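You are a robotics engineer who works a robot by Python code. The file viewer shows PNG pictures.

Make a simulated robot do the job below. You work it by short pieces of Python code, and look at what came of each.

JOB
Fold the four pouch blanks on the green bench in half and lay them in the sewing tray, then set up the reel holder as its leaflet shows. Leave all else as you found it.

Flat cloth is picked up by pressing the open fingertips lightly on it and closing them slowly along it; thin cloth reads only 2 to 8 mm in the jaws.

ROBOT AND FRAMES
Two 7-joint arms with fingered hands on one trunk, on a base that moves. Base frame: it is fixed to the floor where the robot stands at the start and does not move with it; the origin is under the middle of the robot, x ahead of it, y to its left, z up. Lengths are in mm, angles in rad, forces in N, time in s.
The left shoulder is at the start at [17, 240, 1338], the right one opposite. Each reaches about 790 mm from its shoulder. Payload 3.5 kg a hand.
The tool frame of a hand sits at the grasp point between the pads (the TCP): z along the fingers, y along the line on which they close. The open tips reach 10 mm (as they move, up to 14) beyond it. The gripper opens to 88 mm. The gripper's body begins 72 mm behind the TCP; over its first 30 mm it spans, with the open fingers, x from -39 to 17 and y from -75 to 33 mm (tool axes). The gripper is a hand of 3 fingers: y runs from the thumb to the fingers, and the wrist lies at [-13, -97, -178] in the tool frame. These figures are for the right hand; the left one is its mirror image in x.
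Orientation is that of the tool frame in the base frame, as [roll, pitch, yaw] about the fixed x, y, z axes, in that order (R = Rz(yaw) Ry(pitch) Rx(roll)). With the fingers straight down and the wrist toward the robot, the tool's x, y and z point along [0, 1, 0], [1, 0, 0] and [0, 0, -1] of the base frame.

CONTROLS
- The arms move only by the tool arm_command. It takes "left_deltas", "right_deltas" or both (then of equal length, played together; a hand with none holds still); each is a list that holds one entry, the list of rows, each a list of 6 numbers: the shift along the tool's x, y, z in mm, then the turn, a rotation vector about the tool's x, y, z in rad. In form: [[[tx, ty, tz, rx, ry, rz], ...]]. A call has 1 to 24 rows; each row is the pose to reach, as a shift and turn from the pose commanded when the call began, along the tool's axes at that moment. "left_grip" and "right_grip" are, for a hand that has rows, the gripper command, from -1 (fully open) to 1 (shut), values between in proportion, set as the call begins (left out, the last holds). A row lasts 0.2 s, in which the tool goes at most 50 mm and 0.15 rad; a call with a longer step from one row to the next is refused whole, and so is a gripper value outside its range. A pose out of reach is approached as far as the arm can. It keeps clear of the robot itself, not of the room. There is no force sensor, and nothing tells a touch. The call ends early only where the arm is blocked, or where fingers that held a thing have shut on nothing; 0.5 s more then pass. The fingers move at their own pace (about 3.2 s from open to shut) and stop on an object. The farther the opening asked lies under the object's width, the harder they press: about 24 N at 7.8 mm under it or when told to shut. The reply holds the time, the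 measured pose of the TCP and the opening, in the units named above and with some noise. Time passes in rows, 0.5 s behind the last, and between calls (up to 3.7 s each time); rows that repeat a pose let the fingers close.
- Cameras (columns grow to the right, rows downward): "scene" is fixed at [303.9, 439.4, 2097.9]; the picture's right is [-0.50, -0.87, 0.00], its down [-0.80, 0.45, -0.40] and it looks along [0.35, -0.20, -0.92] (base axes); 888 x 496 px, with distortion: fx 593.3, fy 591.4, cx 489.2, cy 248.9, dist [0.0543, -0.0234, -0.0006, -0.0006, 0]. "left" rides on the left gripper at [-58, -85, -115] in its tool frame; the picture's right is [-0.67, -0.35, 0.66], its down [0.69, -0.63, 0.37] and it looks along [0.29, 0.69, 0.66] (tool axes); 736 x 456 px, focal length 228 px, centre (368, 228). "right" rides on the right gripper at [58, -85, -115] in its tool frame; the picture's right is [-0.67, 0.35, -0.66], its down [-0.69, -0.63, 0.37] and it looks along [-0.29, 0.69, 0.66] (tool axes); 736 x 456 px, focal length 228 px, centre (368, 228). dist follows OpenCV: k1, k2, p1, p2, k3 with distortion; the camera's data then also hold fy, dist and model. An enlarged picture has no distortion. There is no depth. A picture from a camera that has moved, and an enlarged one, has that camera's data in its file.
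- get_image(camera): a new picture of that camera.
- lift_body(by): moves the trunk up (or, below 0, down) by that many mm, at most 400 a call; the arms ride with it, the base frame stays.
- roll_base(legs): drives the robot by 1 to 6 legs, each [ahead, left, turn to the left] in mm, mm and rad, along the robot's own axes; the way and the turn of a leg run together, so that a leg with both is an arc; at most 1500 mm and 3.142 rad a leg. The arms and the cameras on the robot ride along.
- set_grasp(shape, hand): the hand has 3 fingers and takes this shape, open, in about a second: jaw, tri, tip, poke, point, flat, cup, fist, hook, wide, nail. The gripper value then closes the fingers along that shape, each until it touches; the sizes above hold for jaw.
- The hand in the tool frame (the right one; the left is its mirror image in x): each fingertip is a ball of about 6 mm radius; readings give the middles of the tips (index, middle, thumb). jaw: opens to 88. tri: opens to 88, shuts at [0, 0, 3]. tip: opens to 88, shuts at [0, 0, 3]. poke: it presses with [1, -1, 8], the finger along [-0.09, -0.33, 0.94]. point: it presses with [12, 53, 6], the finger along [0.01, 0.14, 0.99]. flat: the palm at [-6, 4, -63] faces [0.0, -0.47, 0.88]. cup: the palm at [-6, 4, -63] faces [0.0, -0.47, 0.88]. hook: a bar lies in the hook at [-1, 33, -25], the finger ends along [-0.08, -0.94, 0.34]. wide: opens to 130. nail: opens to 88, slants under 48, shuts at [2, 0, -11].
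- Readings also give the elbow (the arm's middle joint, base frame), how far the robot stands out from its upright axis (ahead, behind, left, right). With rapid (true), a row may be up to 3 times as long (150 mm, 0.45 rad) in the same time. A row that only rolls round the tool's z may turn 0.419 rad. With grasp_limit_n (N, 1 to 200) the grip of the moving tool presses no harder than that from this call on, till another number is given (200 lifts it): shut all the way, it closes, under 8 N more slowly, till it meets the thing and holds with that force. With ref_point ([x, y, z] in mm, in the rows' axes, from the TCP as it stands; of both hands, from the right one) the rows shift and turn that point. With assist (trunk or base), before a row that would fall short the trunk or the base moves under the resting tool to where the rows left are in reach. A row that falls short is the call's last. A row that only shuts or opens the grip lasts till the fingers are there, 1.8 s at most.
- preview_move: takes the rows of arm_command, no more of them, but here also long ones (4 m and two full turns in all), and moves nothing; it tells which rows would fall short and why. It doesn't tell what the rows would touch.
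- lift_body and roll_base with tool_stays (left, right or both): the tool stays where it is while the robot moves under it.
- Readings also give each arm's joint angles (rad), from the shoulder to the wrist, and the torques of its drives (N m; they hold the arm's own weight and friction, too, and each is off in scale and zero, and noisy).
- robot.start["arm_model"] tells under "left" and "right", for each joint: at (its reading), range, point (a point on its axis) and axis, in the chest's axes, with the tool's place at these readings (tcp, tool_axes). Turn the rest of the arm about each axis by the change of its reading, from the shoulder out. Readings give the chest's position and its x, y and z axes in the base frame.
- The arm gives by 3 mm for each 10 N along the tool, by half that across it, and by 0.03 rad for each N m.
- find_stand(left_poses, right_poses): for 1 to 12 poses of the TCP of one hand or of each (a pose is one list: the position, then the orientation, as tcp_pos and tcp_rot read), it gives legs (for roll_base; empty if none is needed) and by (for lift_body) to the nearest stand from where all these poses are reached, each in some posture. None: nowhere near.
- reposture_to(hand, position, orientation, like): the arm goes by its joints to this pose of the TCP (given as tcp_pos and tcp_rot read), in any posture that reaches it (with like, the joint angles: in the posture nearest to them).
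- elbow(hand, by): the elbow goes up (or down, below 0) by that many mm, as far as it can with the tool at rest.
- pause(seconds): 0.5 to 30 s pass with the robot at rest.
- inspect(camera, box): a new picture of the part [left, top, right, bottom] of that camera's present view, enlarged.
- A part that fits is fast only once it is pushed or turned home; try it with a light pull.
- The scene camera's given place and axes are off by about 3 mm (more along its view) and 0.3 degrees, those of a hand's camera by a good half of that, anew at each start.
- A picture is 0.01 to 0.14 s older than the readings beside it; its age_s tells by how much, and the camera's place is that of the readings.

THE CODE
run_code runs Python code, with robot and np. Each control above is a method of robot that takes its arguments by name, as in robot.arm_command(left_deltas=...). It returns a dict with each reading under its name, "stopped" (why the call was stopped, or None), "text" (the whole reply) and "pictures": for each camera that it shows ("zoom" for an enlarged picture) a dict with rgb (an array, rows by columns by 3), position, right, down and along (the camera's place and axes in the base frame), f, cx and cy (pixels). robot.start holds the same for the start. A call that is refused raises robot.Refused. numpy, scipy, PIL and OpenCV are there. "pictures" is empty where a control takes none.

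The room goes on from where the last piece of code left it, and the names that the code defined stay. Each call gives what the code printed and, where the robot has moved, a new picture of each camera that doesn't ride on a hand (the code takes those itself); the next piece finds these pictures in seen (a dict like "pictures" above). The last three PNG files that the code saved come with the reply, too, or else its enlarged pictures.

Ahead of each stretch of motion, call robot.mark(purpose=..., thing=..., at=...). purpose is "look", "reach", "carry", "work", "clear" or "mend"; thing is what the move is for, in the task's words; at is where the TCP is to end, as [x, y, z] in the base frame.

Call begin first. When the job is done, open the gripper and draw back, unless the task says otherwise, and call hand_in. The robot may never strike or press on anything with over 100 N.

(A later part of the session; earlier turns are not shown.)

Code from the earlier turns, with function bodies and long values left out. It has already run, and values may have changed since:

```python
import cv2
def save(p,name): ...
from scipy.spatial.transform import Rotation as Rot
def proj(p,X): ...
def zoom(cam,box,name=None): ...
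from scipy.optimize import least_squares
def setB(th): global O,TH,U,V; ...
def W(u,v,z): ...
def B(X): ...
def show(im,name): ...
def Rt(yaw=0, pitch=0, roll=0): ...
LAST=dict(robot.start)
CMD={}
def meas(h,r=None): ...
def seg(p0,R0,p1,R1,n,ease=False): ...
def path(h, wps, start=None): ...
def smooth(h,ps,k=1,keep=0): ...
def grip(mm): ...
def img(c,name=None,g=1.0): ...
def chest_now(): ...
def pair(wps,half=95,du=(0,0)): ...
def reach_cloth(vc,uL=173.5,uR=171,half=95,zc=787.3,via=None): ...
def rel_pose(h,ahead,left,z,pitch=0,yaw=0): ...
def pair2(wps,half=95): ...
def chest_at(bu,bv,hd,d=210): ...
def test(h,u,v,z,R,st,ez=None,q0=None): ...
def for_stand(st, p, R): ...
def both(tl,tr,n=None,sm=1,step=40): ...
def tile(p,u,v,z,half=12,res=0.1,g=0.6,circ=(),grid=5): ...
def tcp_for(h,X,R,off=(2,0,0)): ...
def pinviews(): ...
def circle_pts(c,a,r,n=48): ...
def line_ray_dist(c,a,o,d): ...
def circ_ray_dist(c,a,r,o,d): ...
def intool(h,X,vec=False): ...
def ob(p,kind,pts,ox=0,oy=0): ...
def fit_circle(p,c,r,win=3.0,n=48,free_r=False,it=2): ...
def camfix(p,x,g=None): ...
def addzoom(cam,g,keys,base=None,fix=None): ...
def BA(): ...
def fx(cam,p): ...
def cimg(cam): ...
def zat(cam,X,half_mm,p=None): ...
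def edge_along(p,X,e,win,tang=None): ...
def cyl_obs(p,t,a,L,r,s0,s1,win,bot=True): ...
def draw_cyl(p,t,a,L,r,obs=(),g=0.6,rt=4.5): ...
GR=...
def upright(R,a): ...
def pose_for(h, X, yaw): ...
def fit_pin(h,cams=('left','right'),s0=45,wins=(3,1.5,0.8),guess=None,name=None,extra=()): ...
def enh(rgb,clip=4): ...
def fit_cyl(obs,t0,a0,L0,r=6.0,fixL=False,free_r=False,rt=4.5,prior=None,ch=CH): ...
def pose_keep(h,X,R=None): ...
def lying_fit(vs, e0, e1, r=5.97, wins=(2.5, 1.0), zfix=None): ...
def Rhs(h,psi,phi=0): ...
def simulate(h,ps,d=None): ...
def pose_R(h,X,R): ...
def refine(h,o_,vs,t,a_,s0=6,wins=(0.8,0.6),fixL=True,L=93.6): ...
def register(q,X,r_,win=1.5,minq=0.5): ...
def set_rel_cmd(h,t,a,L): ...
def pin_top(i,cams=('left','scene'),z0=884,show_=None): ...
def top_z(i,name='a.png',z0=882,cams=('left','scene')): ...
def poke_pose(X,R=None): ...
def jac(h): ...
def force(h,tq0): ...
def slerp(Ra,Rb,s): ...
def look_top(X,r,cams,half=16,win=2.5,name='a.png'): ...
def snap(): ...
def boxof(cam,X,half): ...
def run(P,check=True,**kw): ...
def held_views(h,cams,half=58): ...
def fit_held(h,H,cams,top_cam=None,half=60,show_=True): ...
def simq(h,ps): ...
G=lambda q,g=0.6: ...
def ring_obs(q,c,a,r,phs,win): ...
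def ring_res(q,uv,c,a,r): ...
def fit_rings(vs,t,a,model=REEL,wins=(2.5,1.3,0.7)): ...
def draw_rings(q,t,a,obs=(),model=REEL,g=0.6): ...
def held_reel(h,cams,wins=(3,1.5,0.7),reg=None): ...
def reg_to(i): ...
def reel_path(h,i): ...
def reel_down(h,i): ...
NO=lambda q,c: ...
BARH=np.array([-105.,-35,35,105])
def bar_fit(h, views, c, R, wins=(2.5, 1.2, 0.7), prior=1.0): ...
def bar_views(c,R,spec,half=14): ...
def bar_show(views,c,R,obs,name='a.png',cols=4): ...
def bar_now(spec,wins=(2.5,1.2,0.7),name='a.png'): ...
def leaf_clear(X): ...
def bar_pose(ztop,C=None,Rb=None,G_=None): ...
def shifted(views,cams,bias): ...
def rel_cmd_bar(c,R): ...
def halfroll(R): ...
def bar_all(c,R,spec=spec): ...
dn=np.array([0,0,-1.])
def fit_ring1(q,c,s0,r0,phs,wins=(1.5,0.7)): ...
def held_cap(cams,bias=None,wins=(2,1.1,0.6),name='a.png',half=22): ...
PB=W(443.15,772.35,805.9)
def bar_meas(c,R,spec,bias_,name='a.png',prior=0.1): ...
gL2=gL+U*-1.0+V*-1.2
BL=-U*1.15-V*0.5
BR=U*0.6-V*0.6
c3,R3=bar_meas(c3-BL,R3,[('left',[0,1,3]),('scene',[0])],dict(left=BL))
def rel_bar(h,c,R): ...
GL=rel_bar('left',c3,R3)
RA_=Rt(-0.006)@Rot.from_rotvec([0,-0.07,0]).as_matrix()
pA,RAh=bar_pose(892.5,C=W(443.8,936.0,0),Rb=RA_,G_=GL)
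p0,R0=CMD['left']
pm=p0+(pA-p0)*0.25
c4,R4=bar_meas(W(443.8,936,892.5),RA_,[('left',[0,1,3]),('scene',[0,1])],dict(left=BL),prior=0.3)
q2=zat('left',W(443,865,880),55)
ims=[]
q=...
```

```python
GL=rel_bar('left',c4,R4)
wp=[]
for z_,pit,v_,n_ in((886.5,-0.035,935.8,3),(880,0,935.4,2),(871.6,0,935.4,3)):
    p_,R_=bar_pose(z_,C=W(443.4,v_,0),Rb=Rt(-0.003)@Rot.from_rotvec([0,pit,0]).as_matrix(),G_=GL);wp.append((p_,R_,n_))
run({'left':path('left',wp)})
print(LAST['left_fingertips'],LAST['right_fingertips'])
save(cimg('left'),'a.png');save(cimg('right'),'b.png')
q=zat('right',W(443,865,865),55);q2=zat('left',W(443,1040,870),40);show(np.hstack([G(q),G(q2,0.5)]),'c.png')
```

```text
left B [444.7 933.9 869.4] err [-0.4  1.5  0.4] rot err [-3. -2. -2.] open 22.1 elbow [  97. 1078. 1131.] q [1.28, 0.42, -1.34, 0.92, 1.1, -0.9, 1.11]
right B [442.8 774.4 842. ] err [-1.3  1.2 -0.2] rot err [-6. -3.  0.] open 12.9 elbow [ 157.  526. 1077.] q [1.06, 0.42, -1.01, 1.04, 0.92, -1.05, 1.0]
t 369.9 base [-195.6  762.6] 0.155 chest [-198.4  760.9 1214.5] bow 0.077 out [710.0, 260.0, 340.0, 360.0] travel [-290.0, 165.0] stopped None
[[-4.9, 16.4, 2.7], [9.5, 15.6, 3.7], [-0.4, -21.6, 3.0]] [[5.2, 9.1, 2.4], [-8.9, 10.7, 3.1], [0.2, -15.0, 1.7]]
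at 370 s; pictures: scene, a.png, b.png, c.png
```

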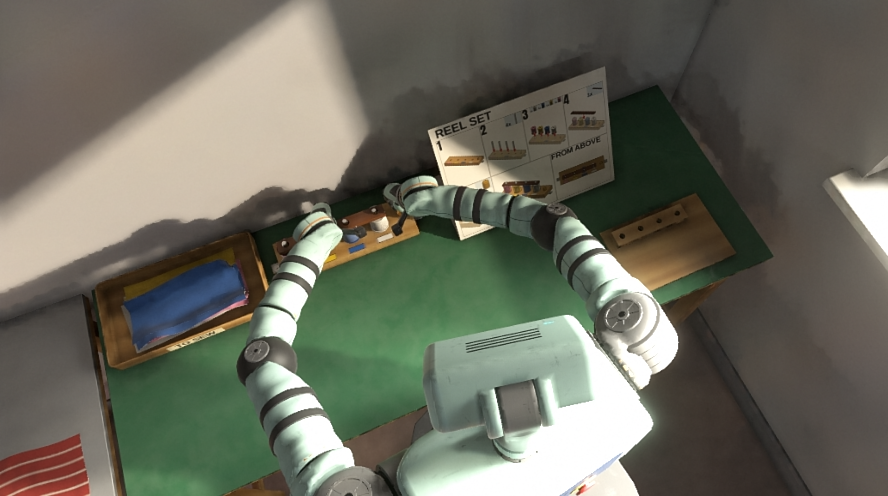

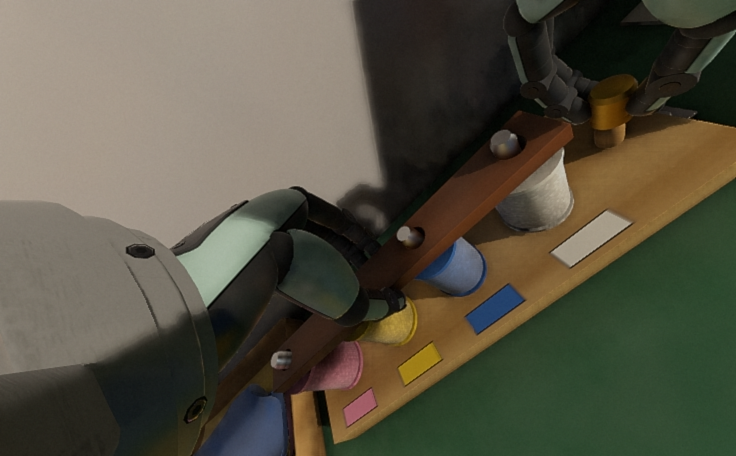

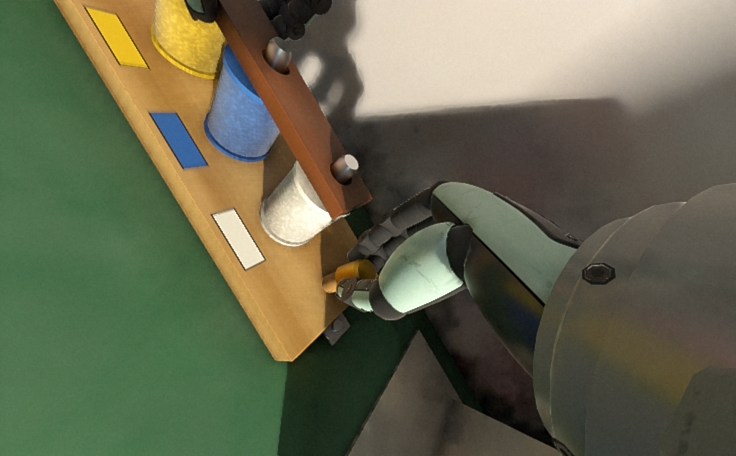

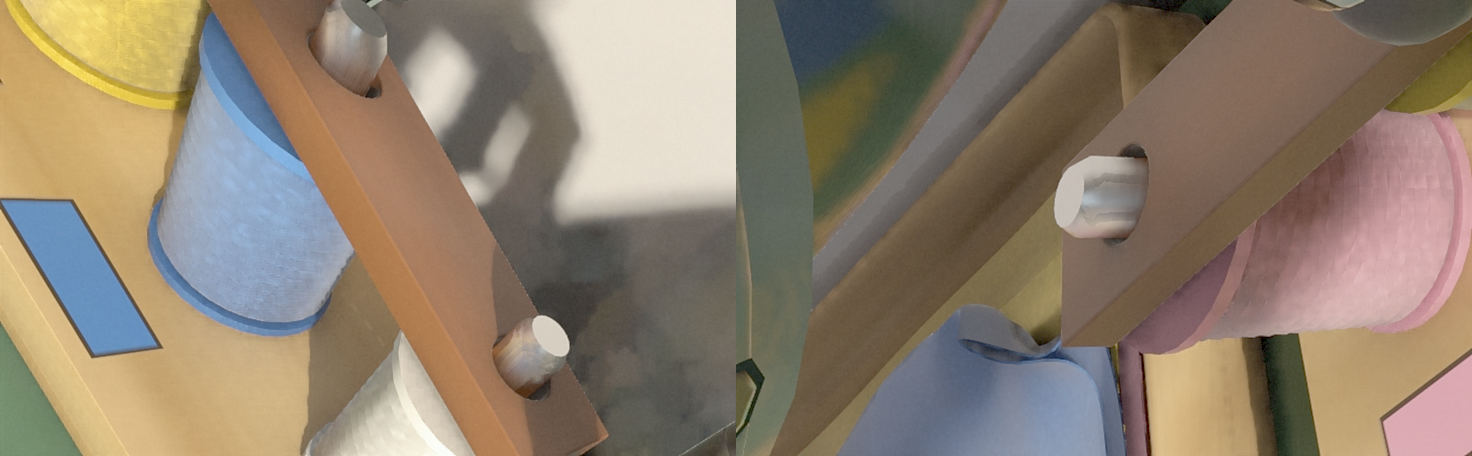

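```python
p0,R0=CMD['left']
pe=W(330,1000,935)
robot.mark(purpose='clear',thing='bar',at=[float(x) for x in pe])
run({'left':[(p0,R0)]*3+smooth('left',path('left',[(p0+[0,0,45],R0,3),(pe,Rt(-0.3),4)]),1)},lg=grip(48))
def peg_bias(cams=('right','left')):
    bias={};ims=[]
    for cam in cams:
        q=zat(cam,PB+[0,0,5],16);c_=PB.copy()
        for win in(2.0,0.8):
            obs=ring_obs(q,c_,dn,6.65,np.linspace(-1.45,1.45,30),win)
            x=least_squares(lambda x:[ring_res(q,uv,c_+[x[0],x[1],0],dn,6.65) for uv in obs],[0,0],loss='cauchy',f_scale=0.15);c_=c_+[*x.x,0]
        bias[cam]=c_-PB;print(cam,np.round(B(c_)-B(PB),2).tolist(),np.median(abs(x.fun)).round(2))
        ims.append(draw_rings(q,c_,dn,[(q,uv) for uv in obs],[(0,6.65,None),(-15,4,None)]))
    show(np.hstack(ims),'b.png');return bias
bias=peg_bias()
t,a=held_cap(['right','left'],bias)
print('bottom-peg',np.round(B(t+a*21.2)-B(PB),2).tolist())
z1=zoom('scene',[260,175,430,290]);show(G(z1,0.7),'c.png')
```

```text
left B [ 329.4 1002.1  934.4] err [-0.6  2.1 -0.6] rot err [-0. -0.  1.] open 48.8 elbow [  24. 1222. 1181.] q [1.22, 0.99, -1.31, 1.69, 1.25, -0.95, 0.96]
right B [443.  775.  841.8] err [-1.1  1.8 -0.4] rot err [-6. -3.  2.] open 11.7 elbow [ 158.  527. 1077.] q [1.06, 0.42, -1.01, 1.04, 0.92, -1.05, 1.0]
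t 374.0 base [-195.6  762.6] 0.157 chest [-198.9  761.6 1214.1] bow 0.077 out [680.0, 260.0, 490.0, 360.0] travel [-290.0, 165.0] stopped None
right [0.61, -0.2, 0.0] 0.06
left [-0.57, -0.0, 0.0] 0.03
cap top [442.9 772.2 848.7] tilt [-14.  14.] bottom [442.6 772.5 827.5] res 0.05 tool [-2.69, -1.05, -6.87] [  25.  -10. 1000.]
bottom-peg [-0.57, 0.15, 21.59]
at 374 s; pictures: scene, b.png, a.png, c.png
```

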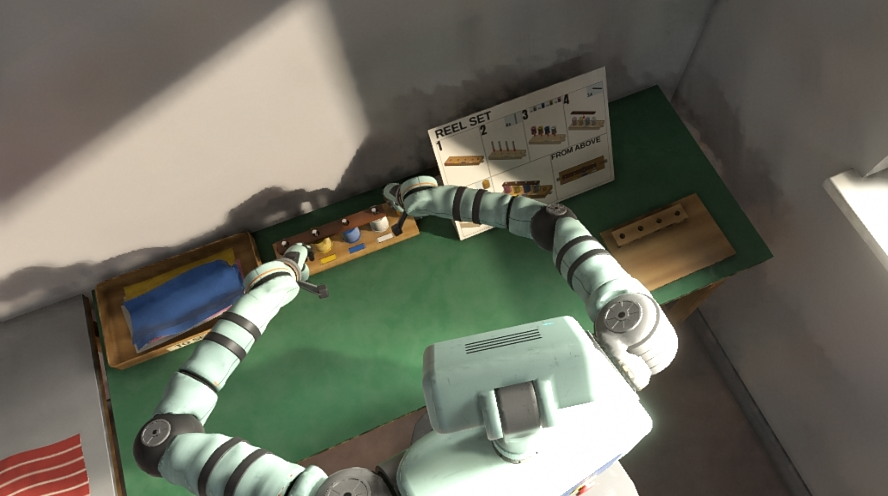

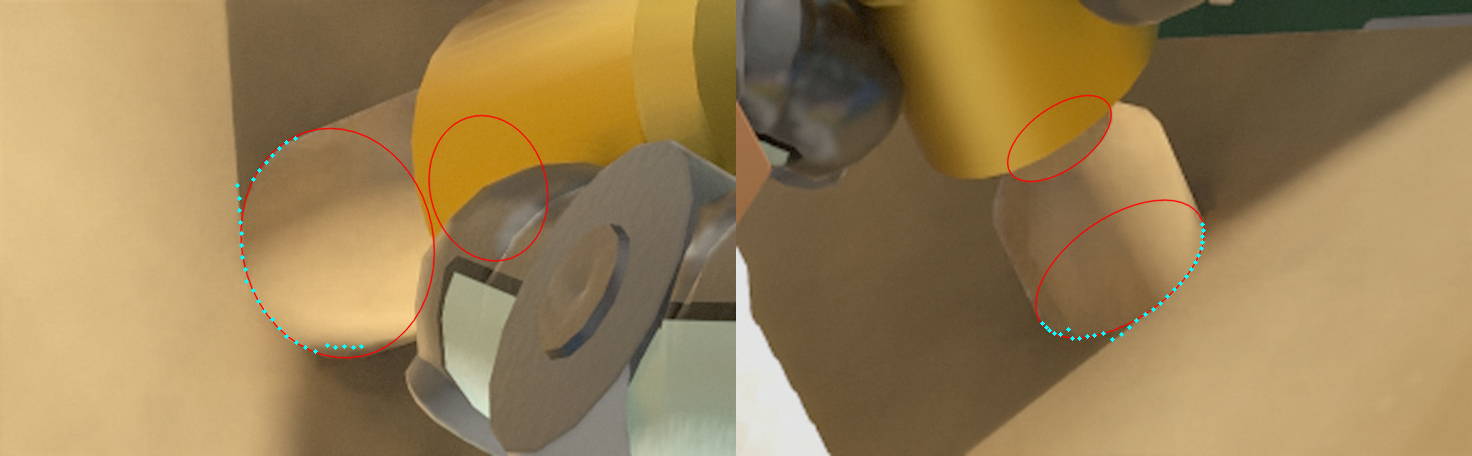

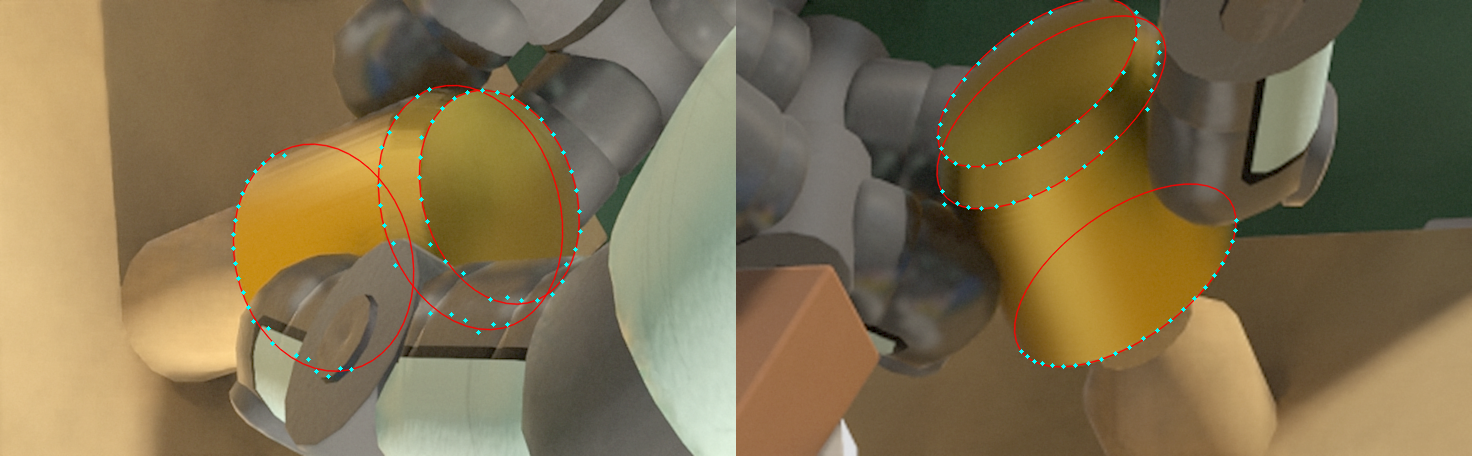

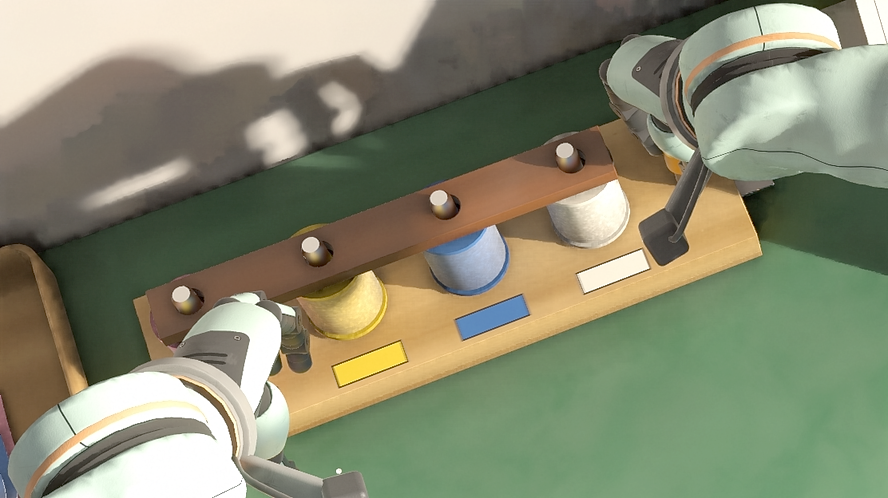

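```python
set_rel_cmd('right',t,a,21.2)
p1,R1=pose_R('right',PB+[0,0,16],CMD['right'][1]);p2,_=pose_R('right',PB+[0,0,-0.3],R1)
robot.mark(purpose='carry',thing='brass cap onto the peg',at=[float(x) for x in p2])
run({'right':path('right',[(p1,R1,2),(p2,R1,4)])},quiet=True)
t,a=held_cap(['right','left'],bias,wins=(2,1.1,0.6),name='b.png')
print('bottom-peg',np.round(B(t+a*21.2)-B(PB),2).tolist())
if abs(t[2]-827)<1.5 and not LAST['stopped']:
    PC0,RC0=CMD['right']
    up=PC0+[0,0,23]
    robot.mark(purpose='work',thing='press the cap home',at=[float(x) for x in PC0+[0,0,15]])
    run({'right':[(PC0,RC0)]*2+seg(PC0,RC0,up,RC0,2)},rg=grip(24),quiet=True)
    run({'right':[(up,RC0)]*4},rg=1,grasp_limit_n=20)
    p,R=meas('right');print(LAST['right_fingertips'],intool('right',t))
    ql=zat('left',t+[0,0,3],26);qr=zat('right',t+[0,0,3],26);show(np.hstack([G(qr),G(ql)]),'a.png')
```

```text
cap top [443.7 771.6 827. ] tilt [2. 7.] bottom [443.7 771.7 805.8] res 0.04 tool [-2.77, -0.86, -6.72] [  25.   -7. 1000.]
bottom-peg [0.57, -0.61, -0.14]
left B [ 329.4 1002.1  934.7] err [-0.6  2.1 -0.3] rot err [-0. -0.  1.] open 48.8 elbow [  24. 1222. 1182.] q [1.22, 0.99, -1.31, 1.69, 1.25, -0.95, 0.96]
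right B [443.2 774.4 843.3] err [-1.2  1.1 -0.1] rot err [-0. -2.  1.] open 0.0 elbow [ 157.  525. 1076.] q [1.06, 0.42, -1.0, 1.05, 0.9, -1.06, 1.01]
t 380.0 base [-195.6  762.6] 0.155 chest [-198.7  761.5 1214.1] bow 0.077 out [670.0, 260.0, 490.0, 360.0] travel [-290.0, 165.0] stopped None
[[4.8, 4.6, 4.4], [-8.2, 1.1, 3.5], [-1.1, -2.9, 1.9]] [-2.4 -0.7 16.4]
at 380 s; pictures: scene, b.png, a.png
```

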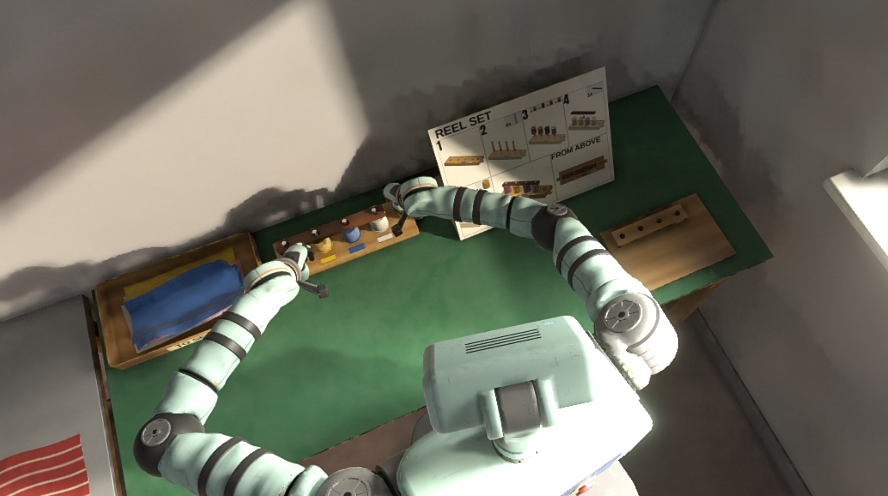

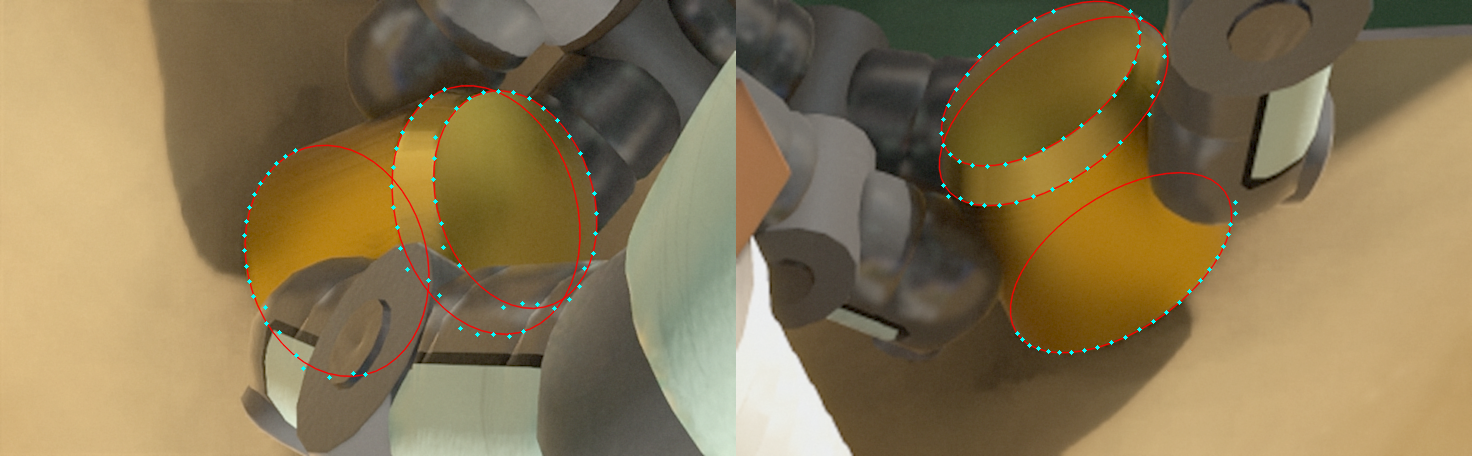

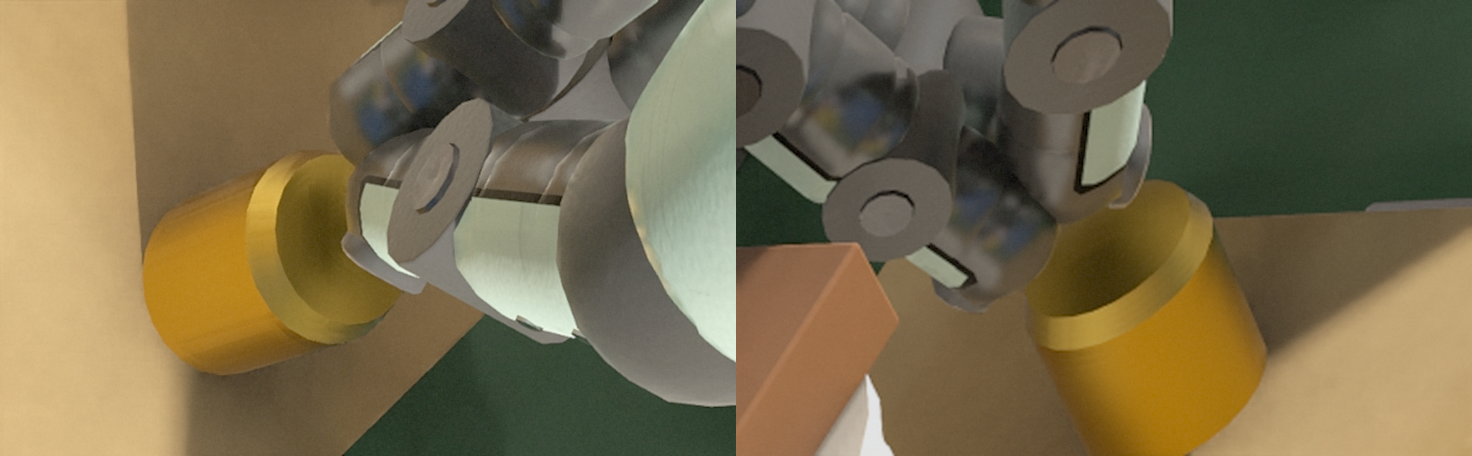

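```python
p0,R0=CMD['right'];CT=t.copy();p0=p0+R0@np.array([-0.8,-2.3,0]);TQR=np.array(LAST['right_joint torques'])
run({'right':path('right',[(p0+[0,0,-5],R0,2),(p0+[0,0,-21],R0,4)])})
print(force('right',TQR),LAST['right_fingertips'])
ql=zat('left',CT+[0,0,-3],26);qr=zat('right',CT+[0,0,-3],26);show(np.hstack([G(qr),G(ql)]),'a.png')
```

```text
left B [ 326.8 1002.7  935.4] err [-3.2  2.7  0.4] rot err [-1. -3.  1.] open 48.8 elbow [  25. 1221. 1181.] q [1.22, 0.98, -1.31, 1.68, 1.26, -0.94, 0.95]
right B [442.1 774.5 836.8] err [-0.4  2.8 14.4] rot err [  1. -14.   4.] open 0.0 elbow [ 154.  530. 1072.] q [1.05, 0.4, -1.0, 1.0, 0.88, -1.02, 0.98]
t 381.7 base [-195.6  762.6] 0.155 chest [-204.9  761.7 1214.4] bow 0.072 out [670.0, 260.0, 490.0, 360.0] travel [-290.0, 165.0] stopped None
[ -1.4   1.2 -30.5] [[4.3, 3.7, 3.6], [-7.5, -1.0, 1.6], [0.5, -1.7, 0.8]]
at 382 s; pictures: scene, a.png
```

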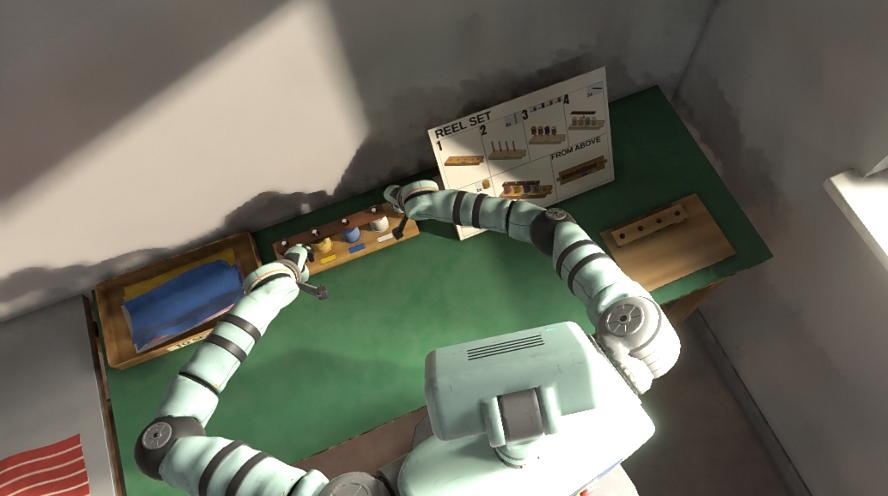

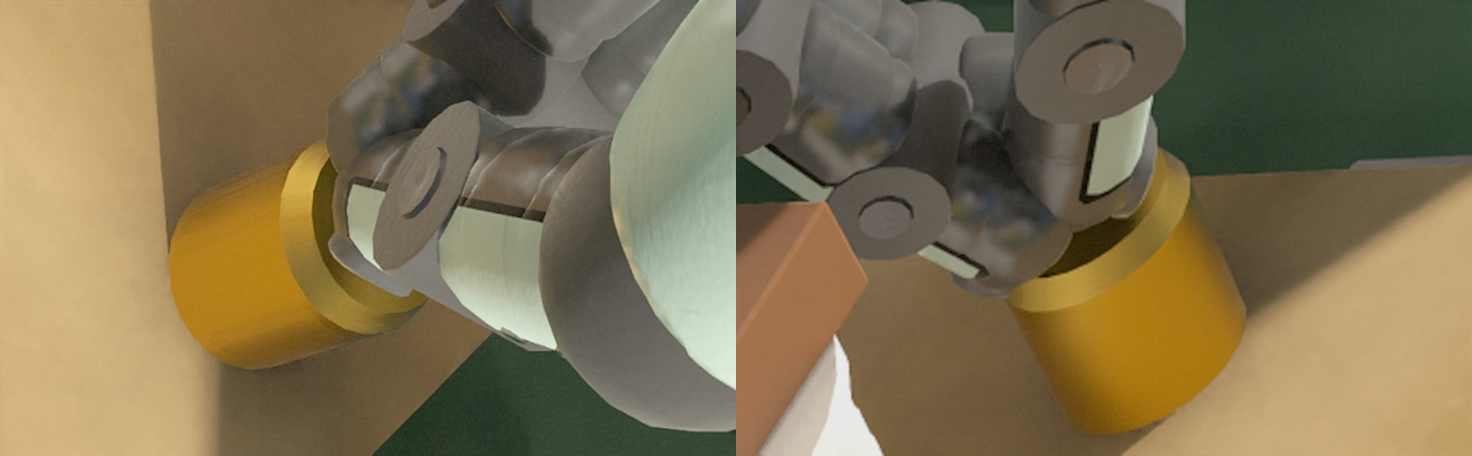

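```python
up=PC0+[0,0,20]
robot.mark(purpose='work',thing='pull check of the cap',at=[float(x) for x in PC0+[0,0,3]])
pc,R0=CMD['right']
run({'right':path('right',[(up,RC0,2)])},quiet=True)
g2=PC0-RC0[:,0]*1.2-RC0[:,1]*0.5
run({'right':[(up,RC0)]*4+seg(up,RC0,g2,RC0,3)},rg=grip(27),quiet=True)
GR['right']=dict(t=intool('right',CT),a=intool('right',dn,True),L=21.2)
t,a=held_cap(['right','left'],bias,wins=(2,1.1,0.6),name='b.png')
run({'right':[(g2,RC0)]*5+seg(g2,RC0,g2+[0,0,3.5],RC0,2)},rg=1,grasp_limit_n=8)
print(LAST['right_fingertips'])
t2,a2=held_cap(['right','left'],bias,wins=(3.5,2,1.1,0.6))
```

```text
cap top [443.9 771.8 827.1] tilt [ 3. -4.] bottom [444.  771.7 805.9] res 0.04 tool [-1.31, 0.02, -6.76] [  14.   -6. 1000.]
left B [ 329.4 1002.1  934.7] err [-0.6  2.1 -0.3] rot err [0. 0. 1.] open 48.8 elbow [  24. 1222. 1182.] q [1.22, 0.99, -1.31, 1.69, 1.25, -0.95, 0.96]
right B [443.2 773.7 823.2] err [-1.2  1.7 -0.7] rot err [-2. -1.  1.] open 12.0 elbow [ 152.  532. 1068.] q [1.04, 0.38, -1.0, 0.98, 0.87, -1.0, 0.98]
t 388.0 base [-195.6  762.6] 0.155 chest [-198.8  761.6 1214.1] bow 0.077 out [680.0, 260.0, 490.0, 350.0] travel [-290.0, 165.0] stopped None
[[4.8, 10.9, 4.2], [-10.8, 10.3, 2.4], [-1.1, -12.6, 1.9]]
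cap top [443.7 772.2 830.3] tilt [-13. -22.] bottom [443.4 771.8 809.1] res 0.05 tool [-1.65, 0.04, -7.09] [   5.  -29. 1000.]
at 388 s; pictures: scene, b.png, a.png
```

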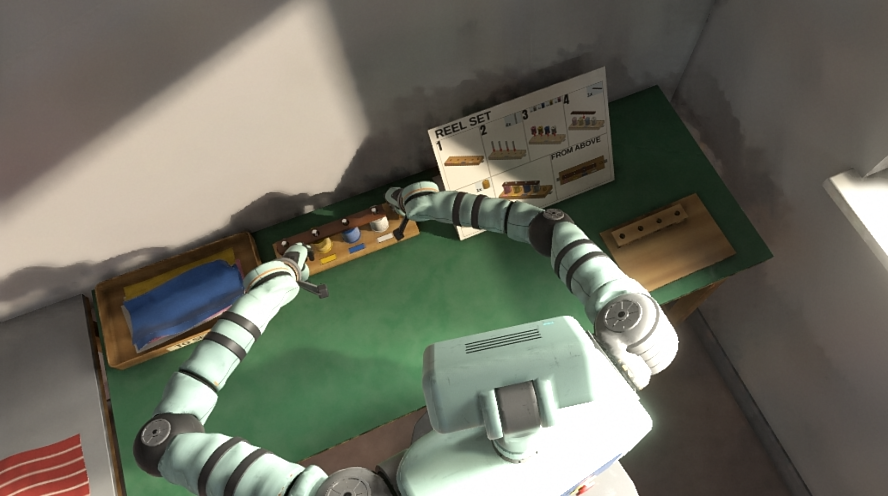

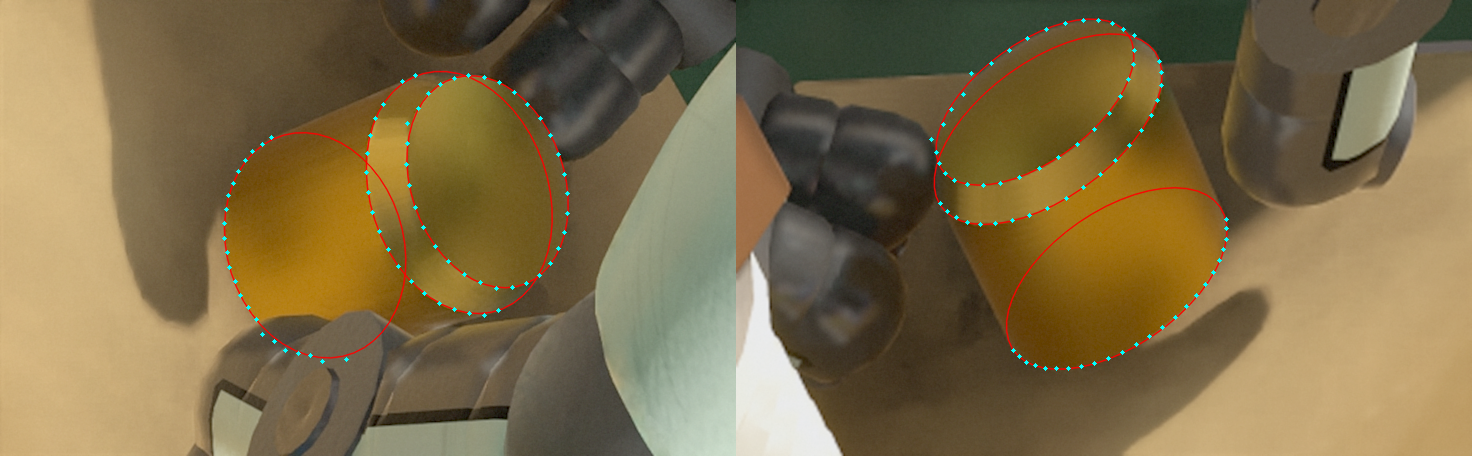

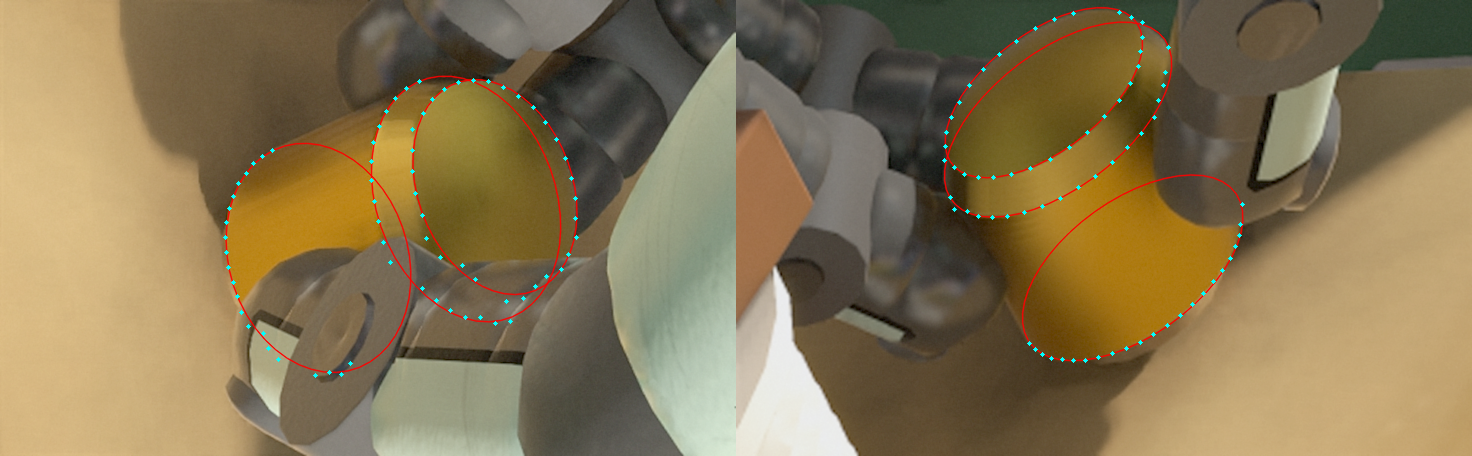

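```python
robot.mark(purpose='work',thing='seat the cap',at=[float(x) for x in g2])
run({'right':path('right',[(g2+[0,0,-0.4],RC0,1)])},quiet=True)
p0,R0=CMD['right'];pl0,Rl0=CMD['left']
pe=W(215,690,960)
robot.mark(purpose='clear',thing='reel holder',at=[float(x) for x in pe])
PRs=[(p0,R0)]*3+smooth('right',path('right',[(p0+[0,0,45],R0,3),(W(350,755,915),R0,3),(pe,Rt(0.25),4)]),1)
PLs=[(pl0,Rl0)]*6+path('left',[(W(190,960,960),Rt(-0.2),7)])
run({'left':PLs,'right':PRs},lg=-1,rg=-1)
z1=zoom('scene',[260,175,430,290]);show(G(z1,0.7),'a.png')
z2=zoom('scene',[80,215,290,380]);show(G(z2,0.7),'b.png')
q=zat('left',W(443,915,840),150);q2=zat('right',W(443,860,840),120);show(np.hstack([G(q,0.7),G(q2,0.7)]),'c.png')
```

```text
left B [189.7 961.5 959.6] err [-0.3  1.5 -0.4] rot err [-6. -4. -2.] open 82.1 elbow [ -15. 1254. 1192.] q [1.16, 1.15, -1.31, 2.32, 1.07, -1.35, 1.64]
right B [214.  691.  960.3] err [-1.   1.   0.3] rot err [-2. -2.  2.] open 81.4 elbow [ 109.  371. 1088.] q [0.81, 0.9, -0.92, 2.38, 1.2, -2.0, 1.94]
t 393.6 base [-195.6  762.6] 0.155 chest [-199.6  761.  1214.2] bow 0.076 out [480.0, 260.0, 520.0, 500.0] travel [-290.0, 165.0] stopped None
at 398 s; pictures: scene, a.png, b.png, c.png
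```

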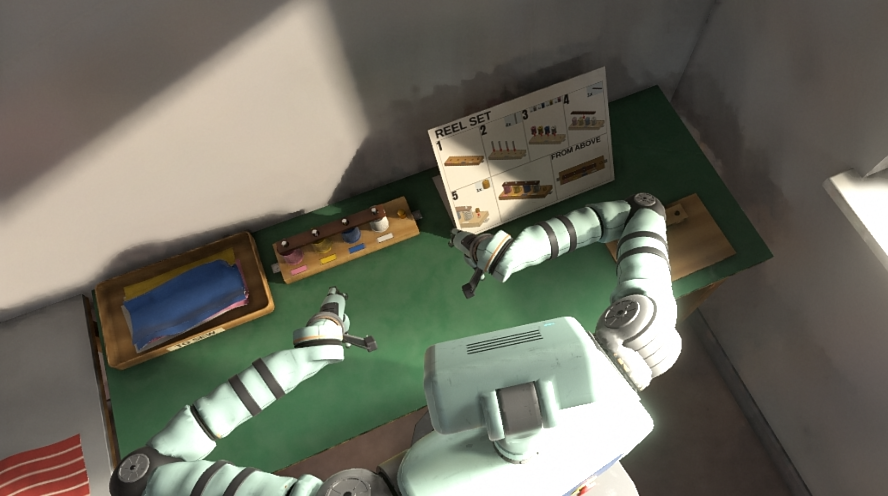

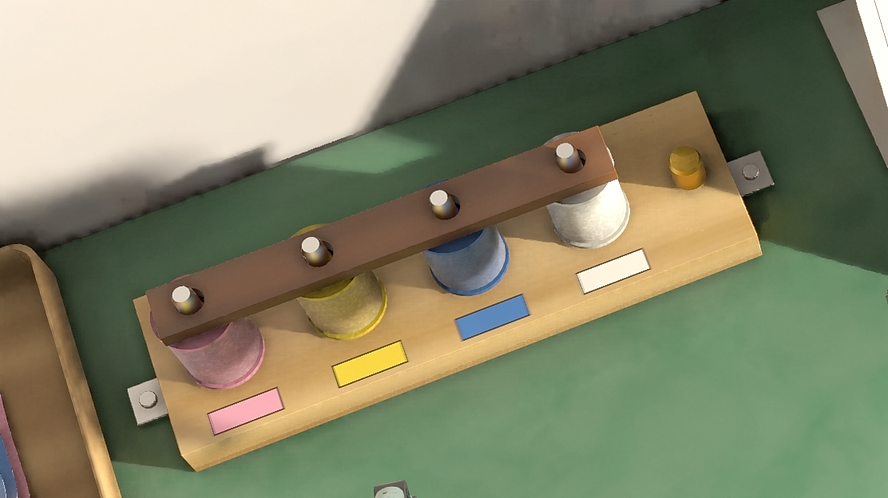

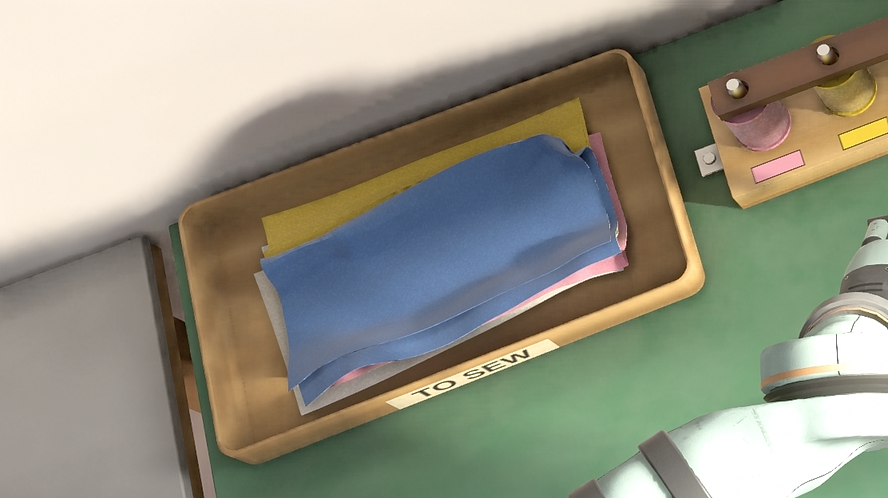

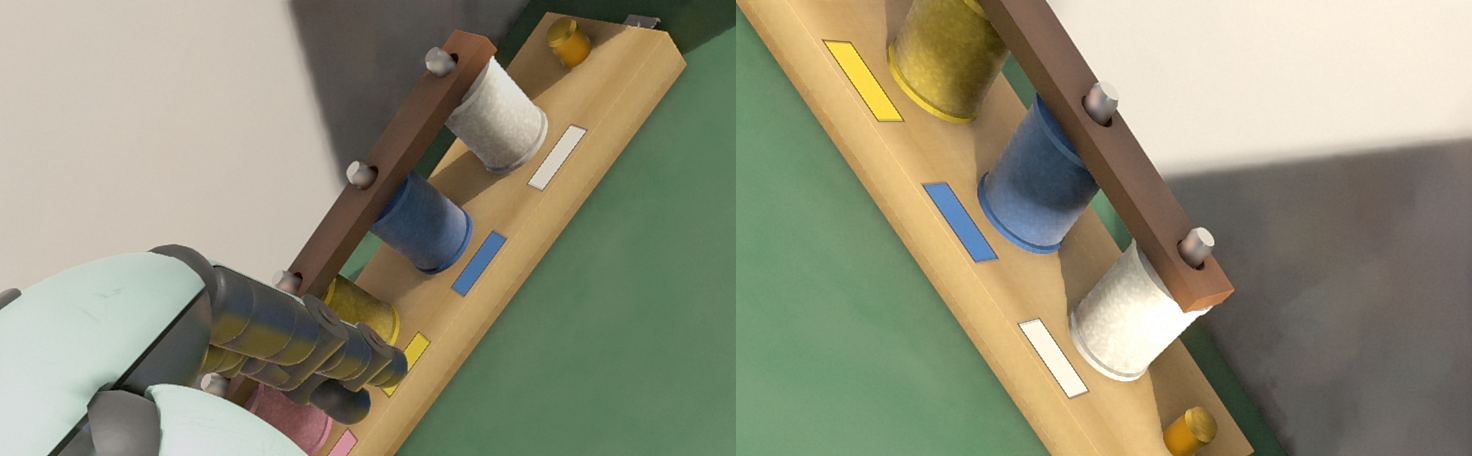

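```python
for i in range(4):
    try: top_z(i,name=None,cams=('scene','left' if i in(0,2,3) else 'right'))
    except Exception as e: print(i,e)
    print()
GR['right']=dict(t=intool('right',PB+[0,0,21.2]),a=intool('right',dn,True),L=21.2)
t,a=held_cap(['scene','left','right'],wins=(2,1.1,0.6),name='b.png')
s0=robot.start['pictures']['scene']['rgb'];s1=img('scene')['rgb']
show(np.vstack([s0,s1]),'a.png')
```

```text
scene q 1.0 [0.4 0.8] left q 0.92 [-1.5 -0.1] top [ 444.3 1041.3  880.4] [0.1, 0.1]

scene q 1.0 [1.  0.9] right q 0.92 [1.4 0.6] top [444.3 971.1 881.9] [0.2, 0.2]

scene q 1.0 [0.5 0.8] left q 0.96 [-1.2  0.3] top [444.1 900.7 880.9] [0.4, 0.4]

scene q 1.0 [0.7 0.7] left q 0.96 [-0.9  0.4] top [444.  830.4 881.1] [0.5, 0.5]

cap top [443.3 771.4 827.5] tilt [5. 5.] bottom [443.4 771.5 806.3] res 0.18 tool [20.94, 241.94, 133.15] [   6.    4. 1000.]
at 414 s; pictures: a.png
```

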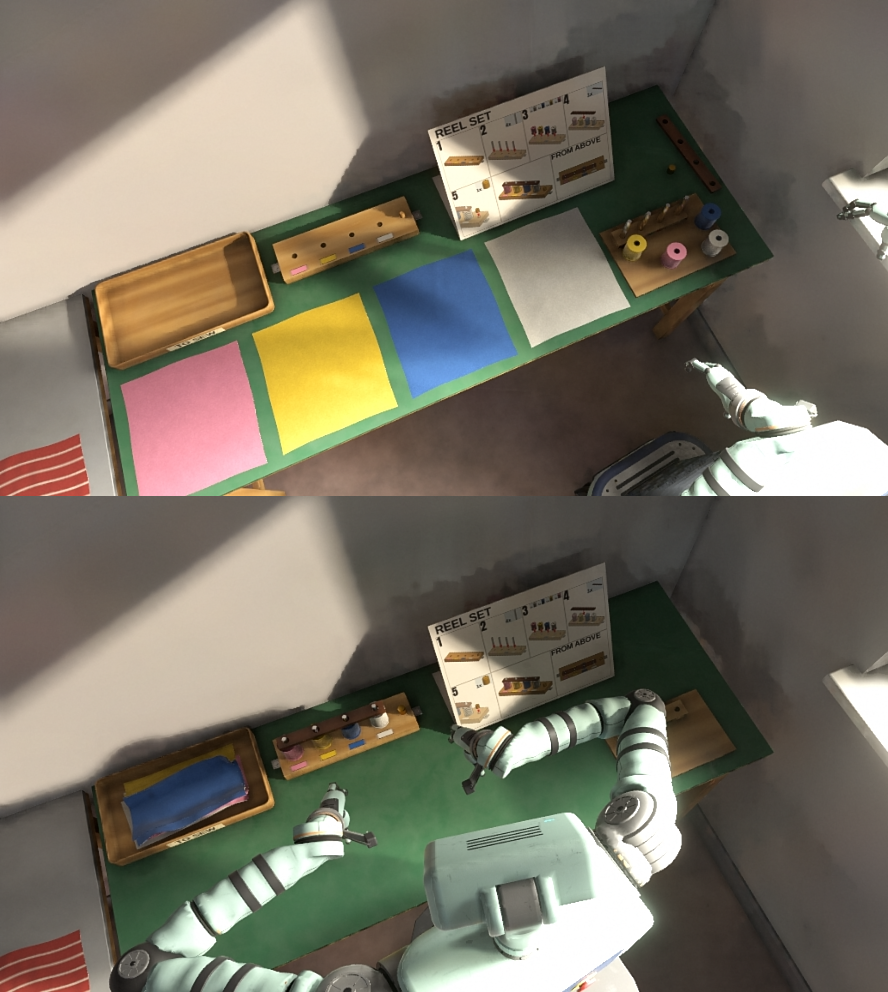

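```python
def two(box):
    a=robot.inspect(camera='scene',box=box);b=None
    return a
A1=two([260,175,430,290]);T1_=two([80,215,290,380])
r=robot.get_image(camera='left');print(r['text'][:300])
A2=two([260,175,430,290]);T2_=two([80,215,290,380]);print(A1.get('t'),A2.get('t'),T2_.get('t'))
def dif(a,b):
    a=cv2.cvtColor(a,cv2.COLOR_RGB2GRAY);b=cv2.cvtColor(b,cv2.COLOR_RGB2GRAY);return np.stack([a,b,b],2)
show(np.vstack([dif(z1['rgb'],A2['pictures']['zoom']['rgb']),dif(z2['rgb'],T2_['pictures']['zoom']['rgb'])]),'a.png')
```

```text
taken
None None None
at 418 s; pictures: a.png
```

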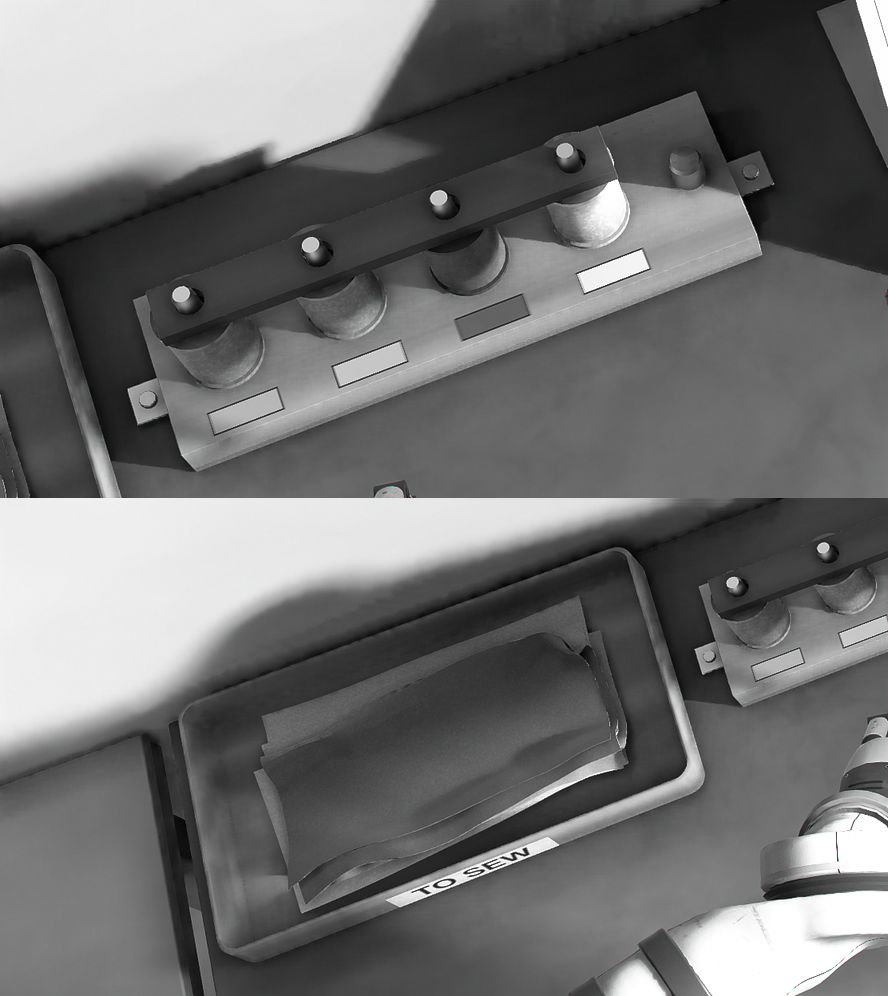

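Request:
hand_in()

```text
Handed in.
```

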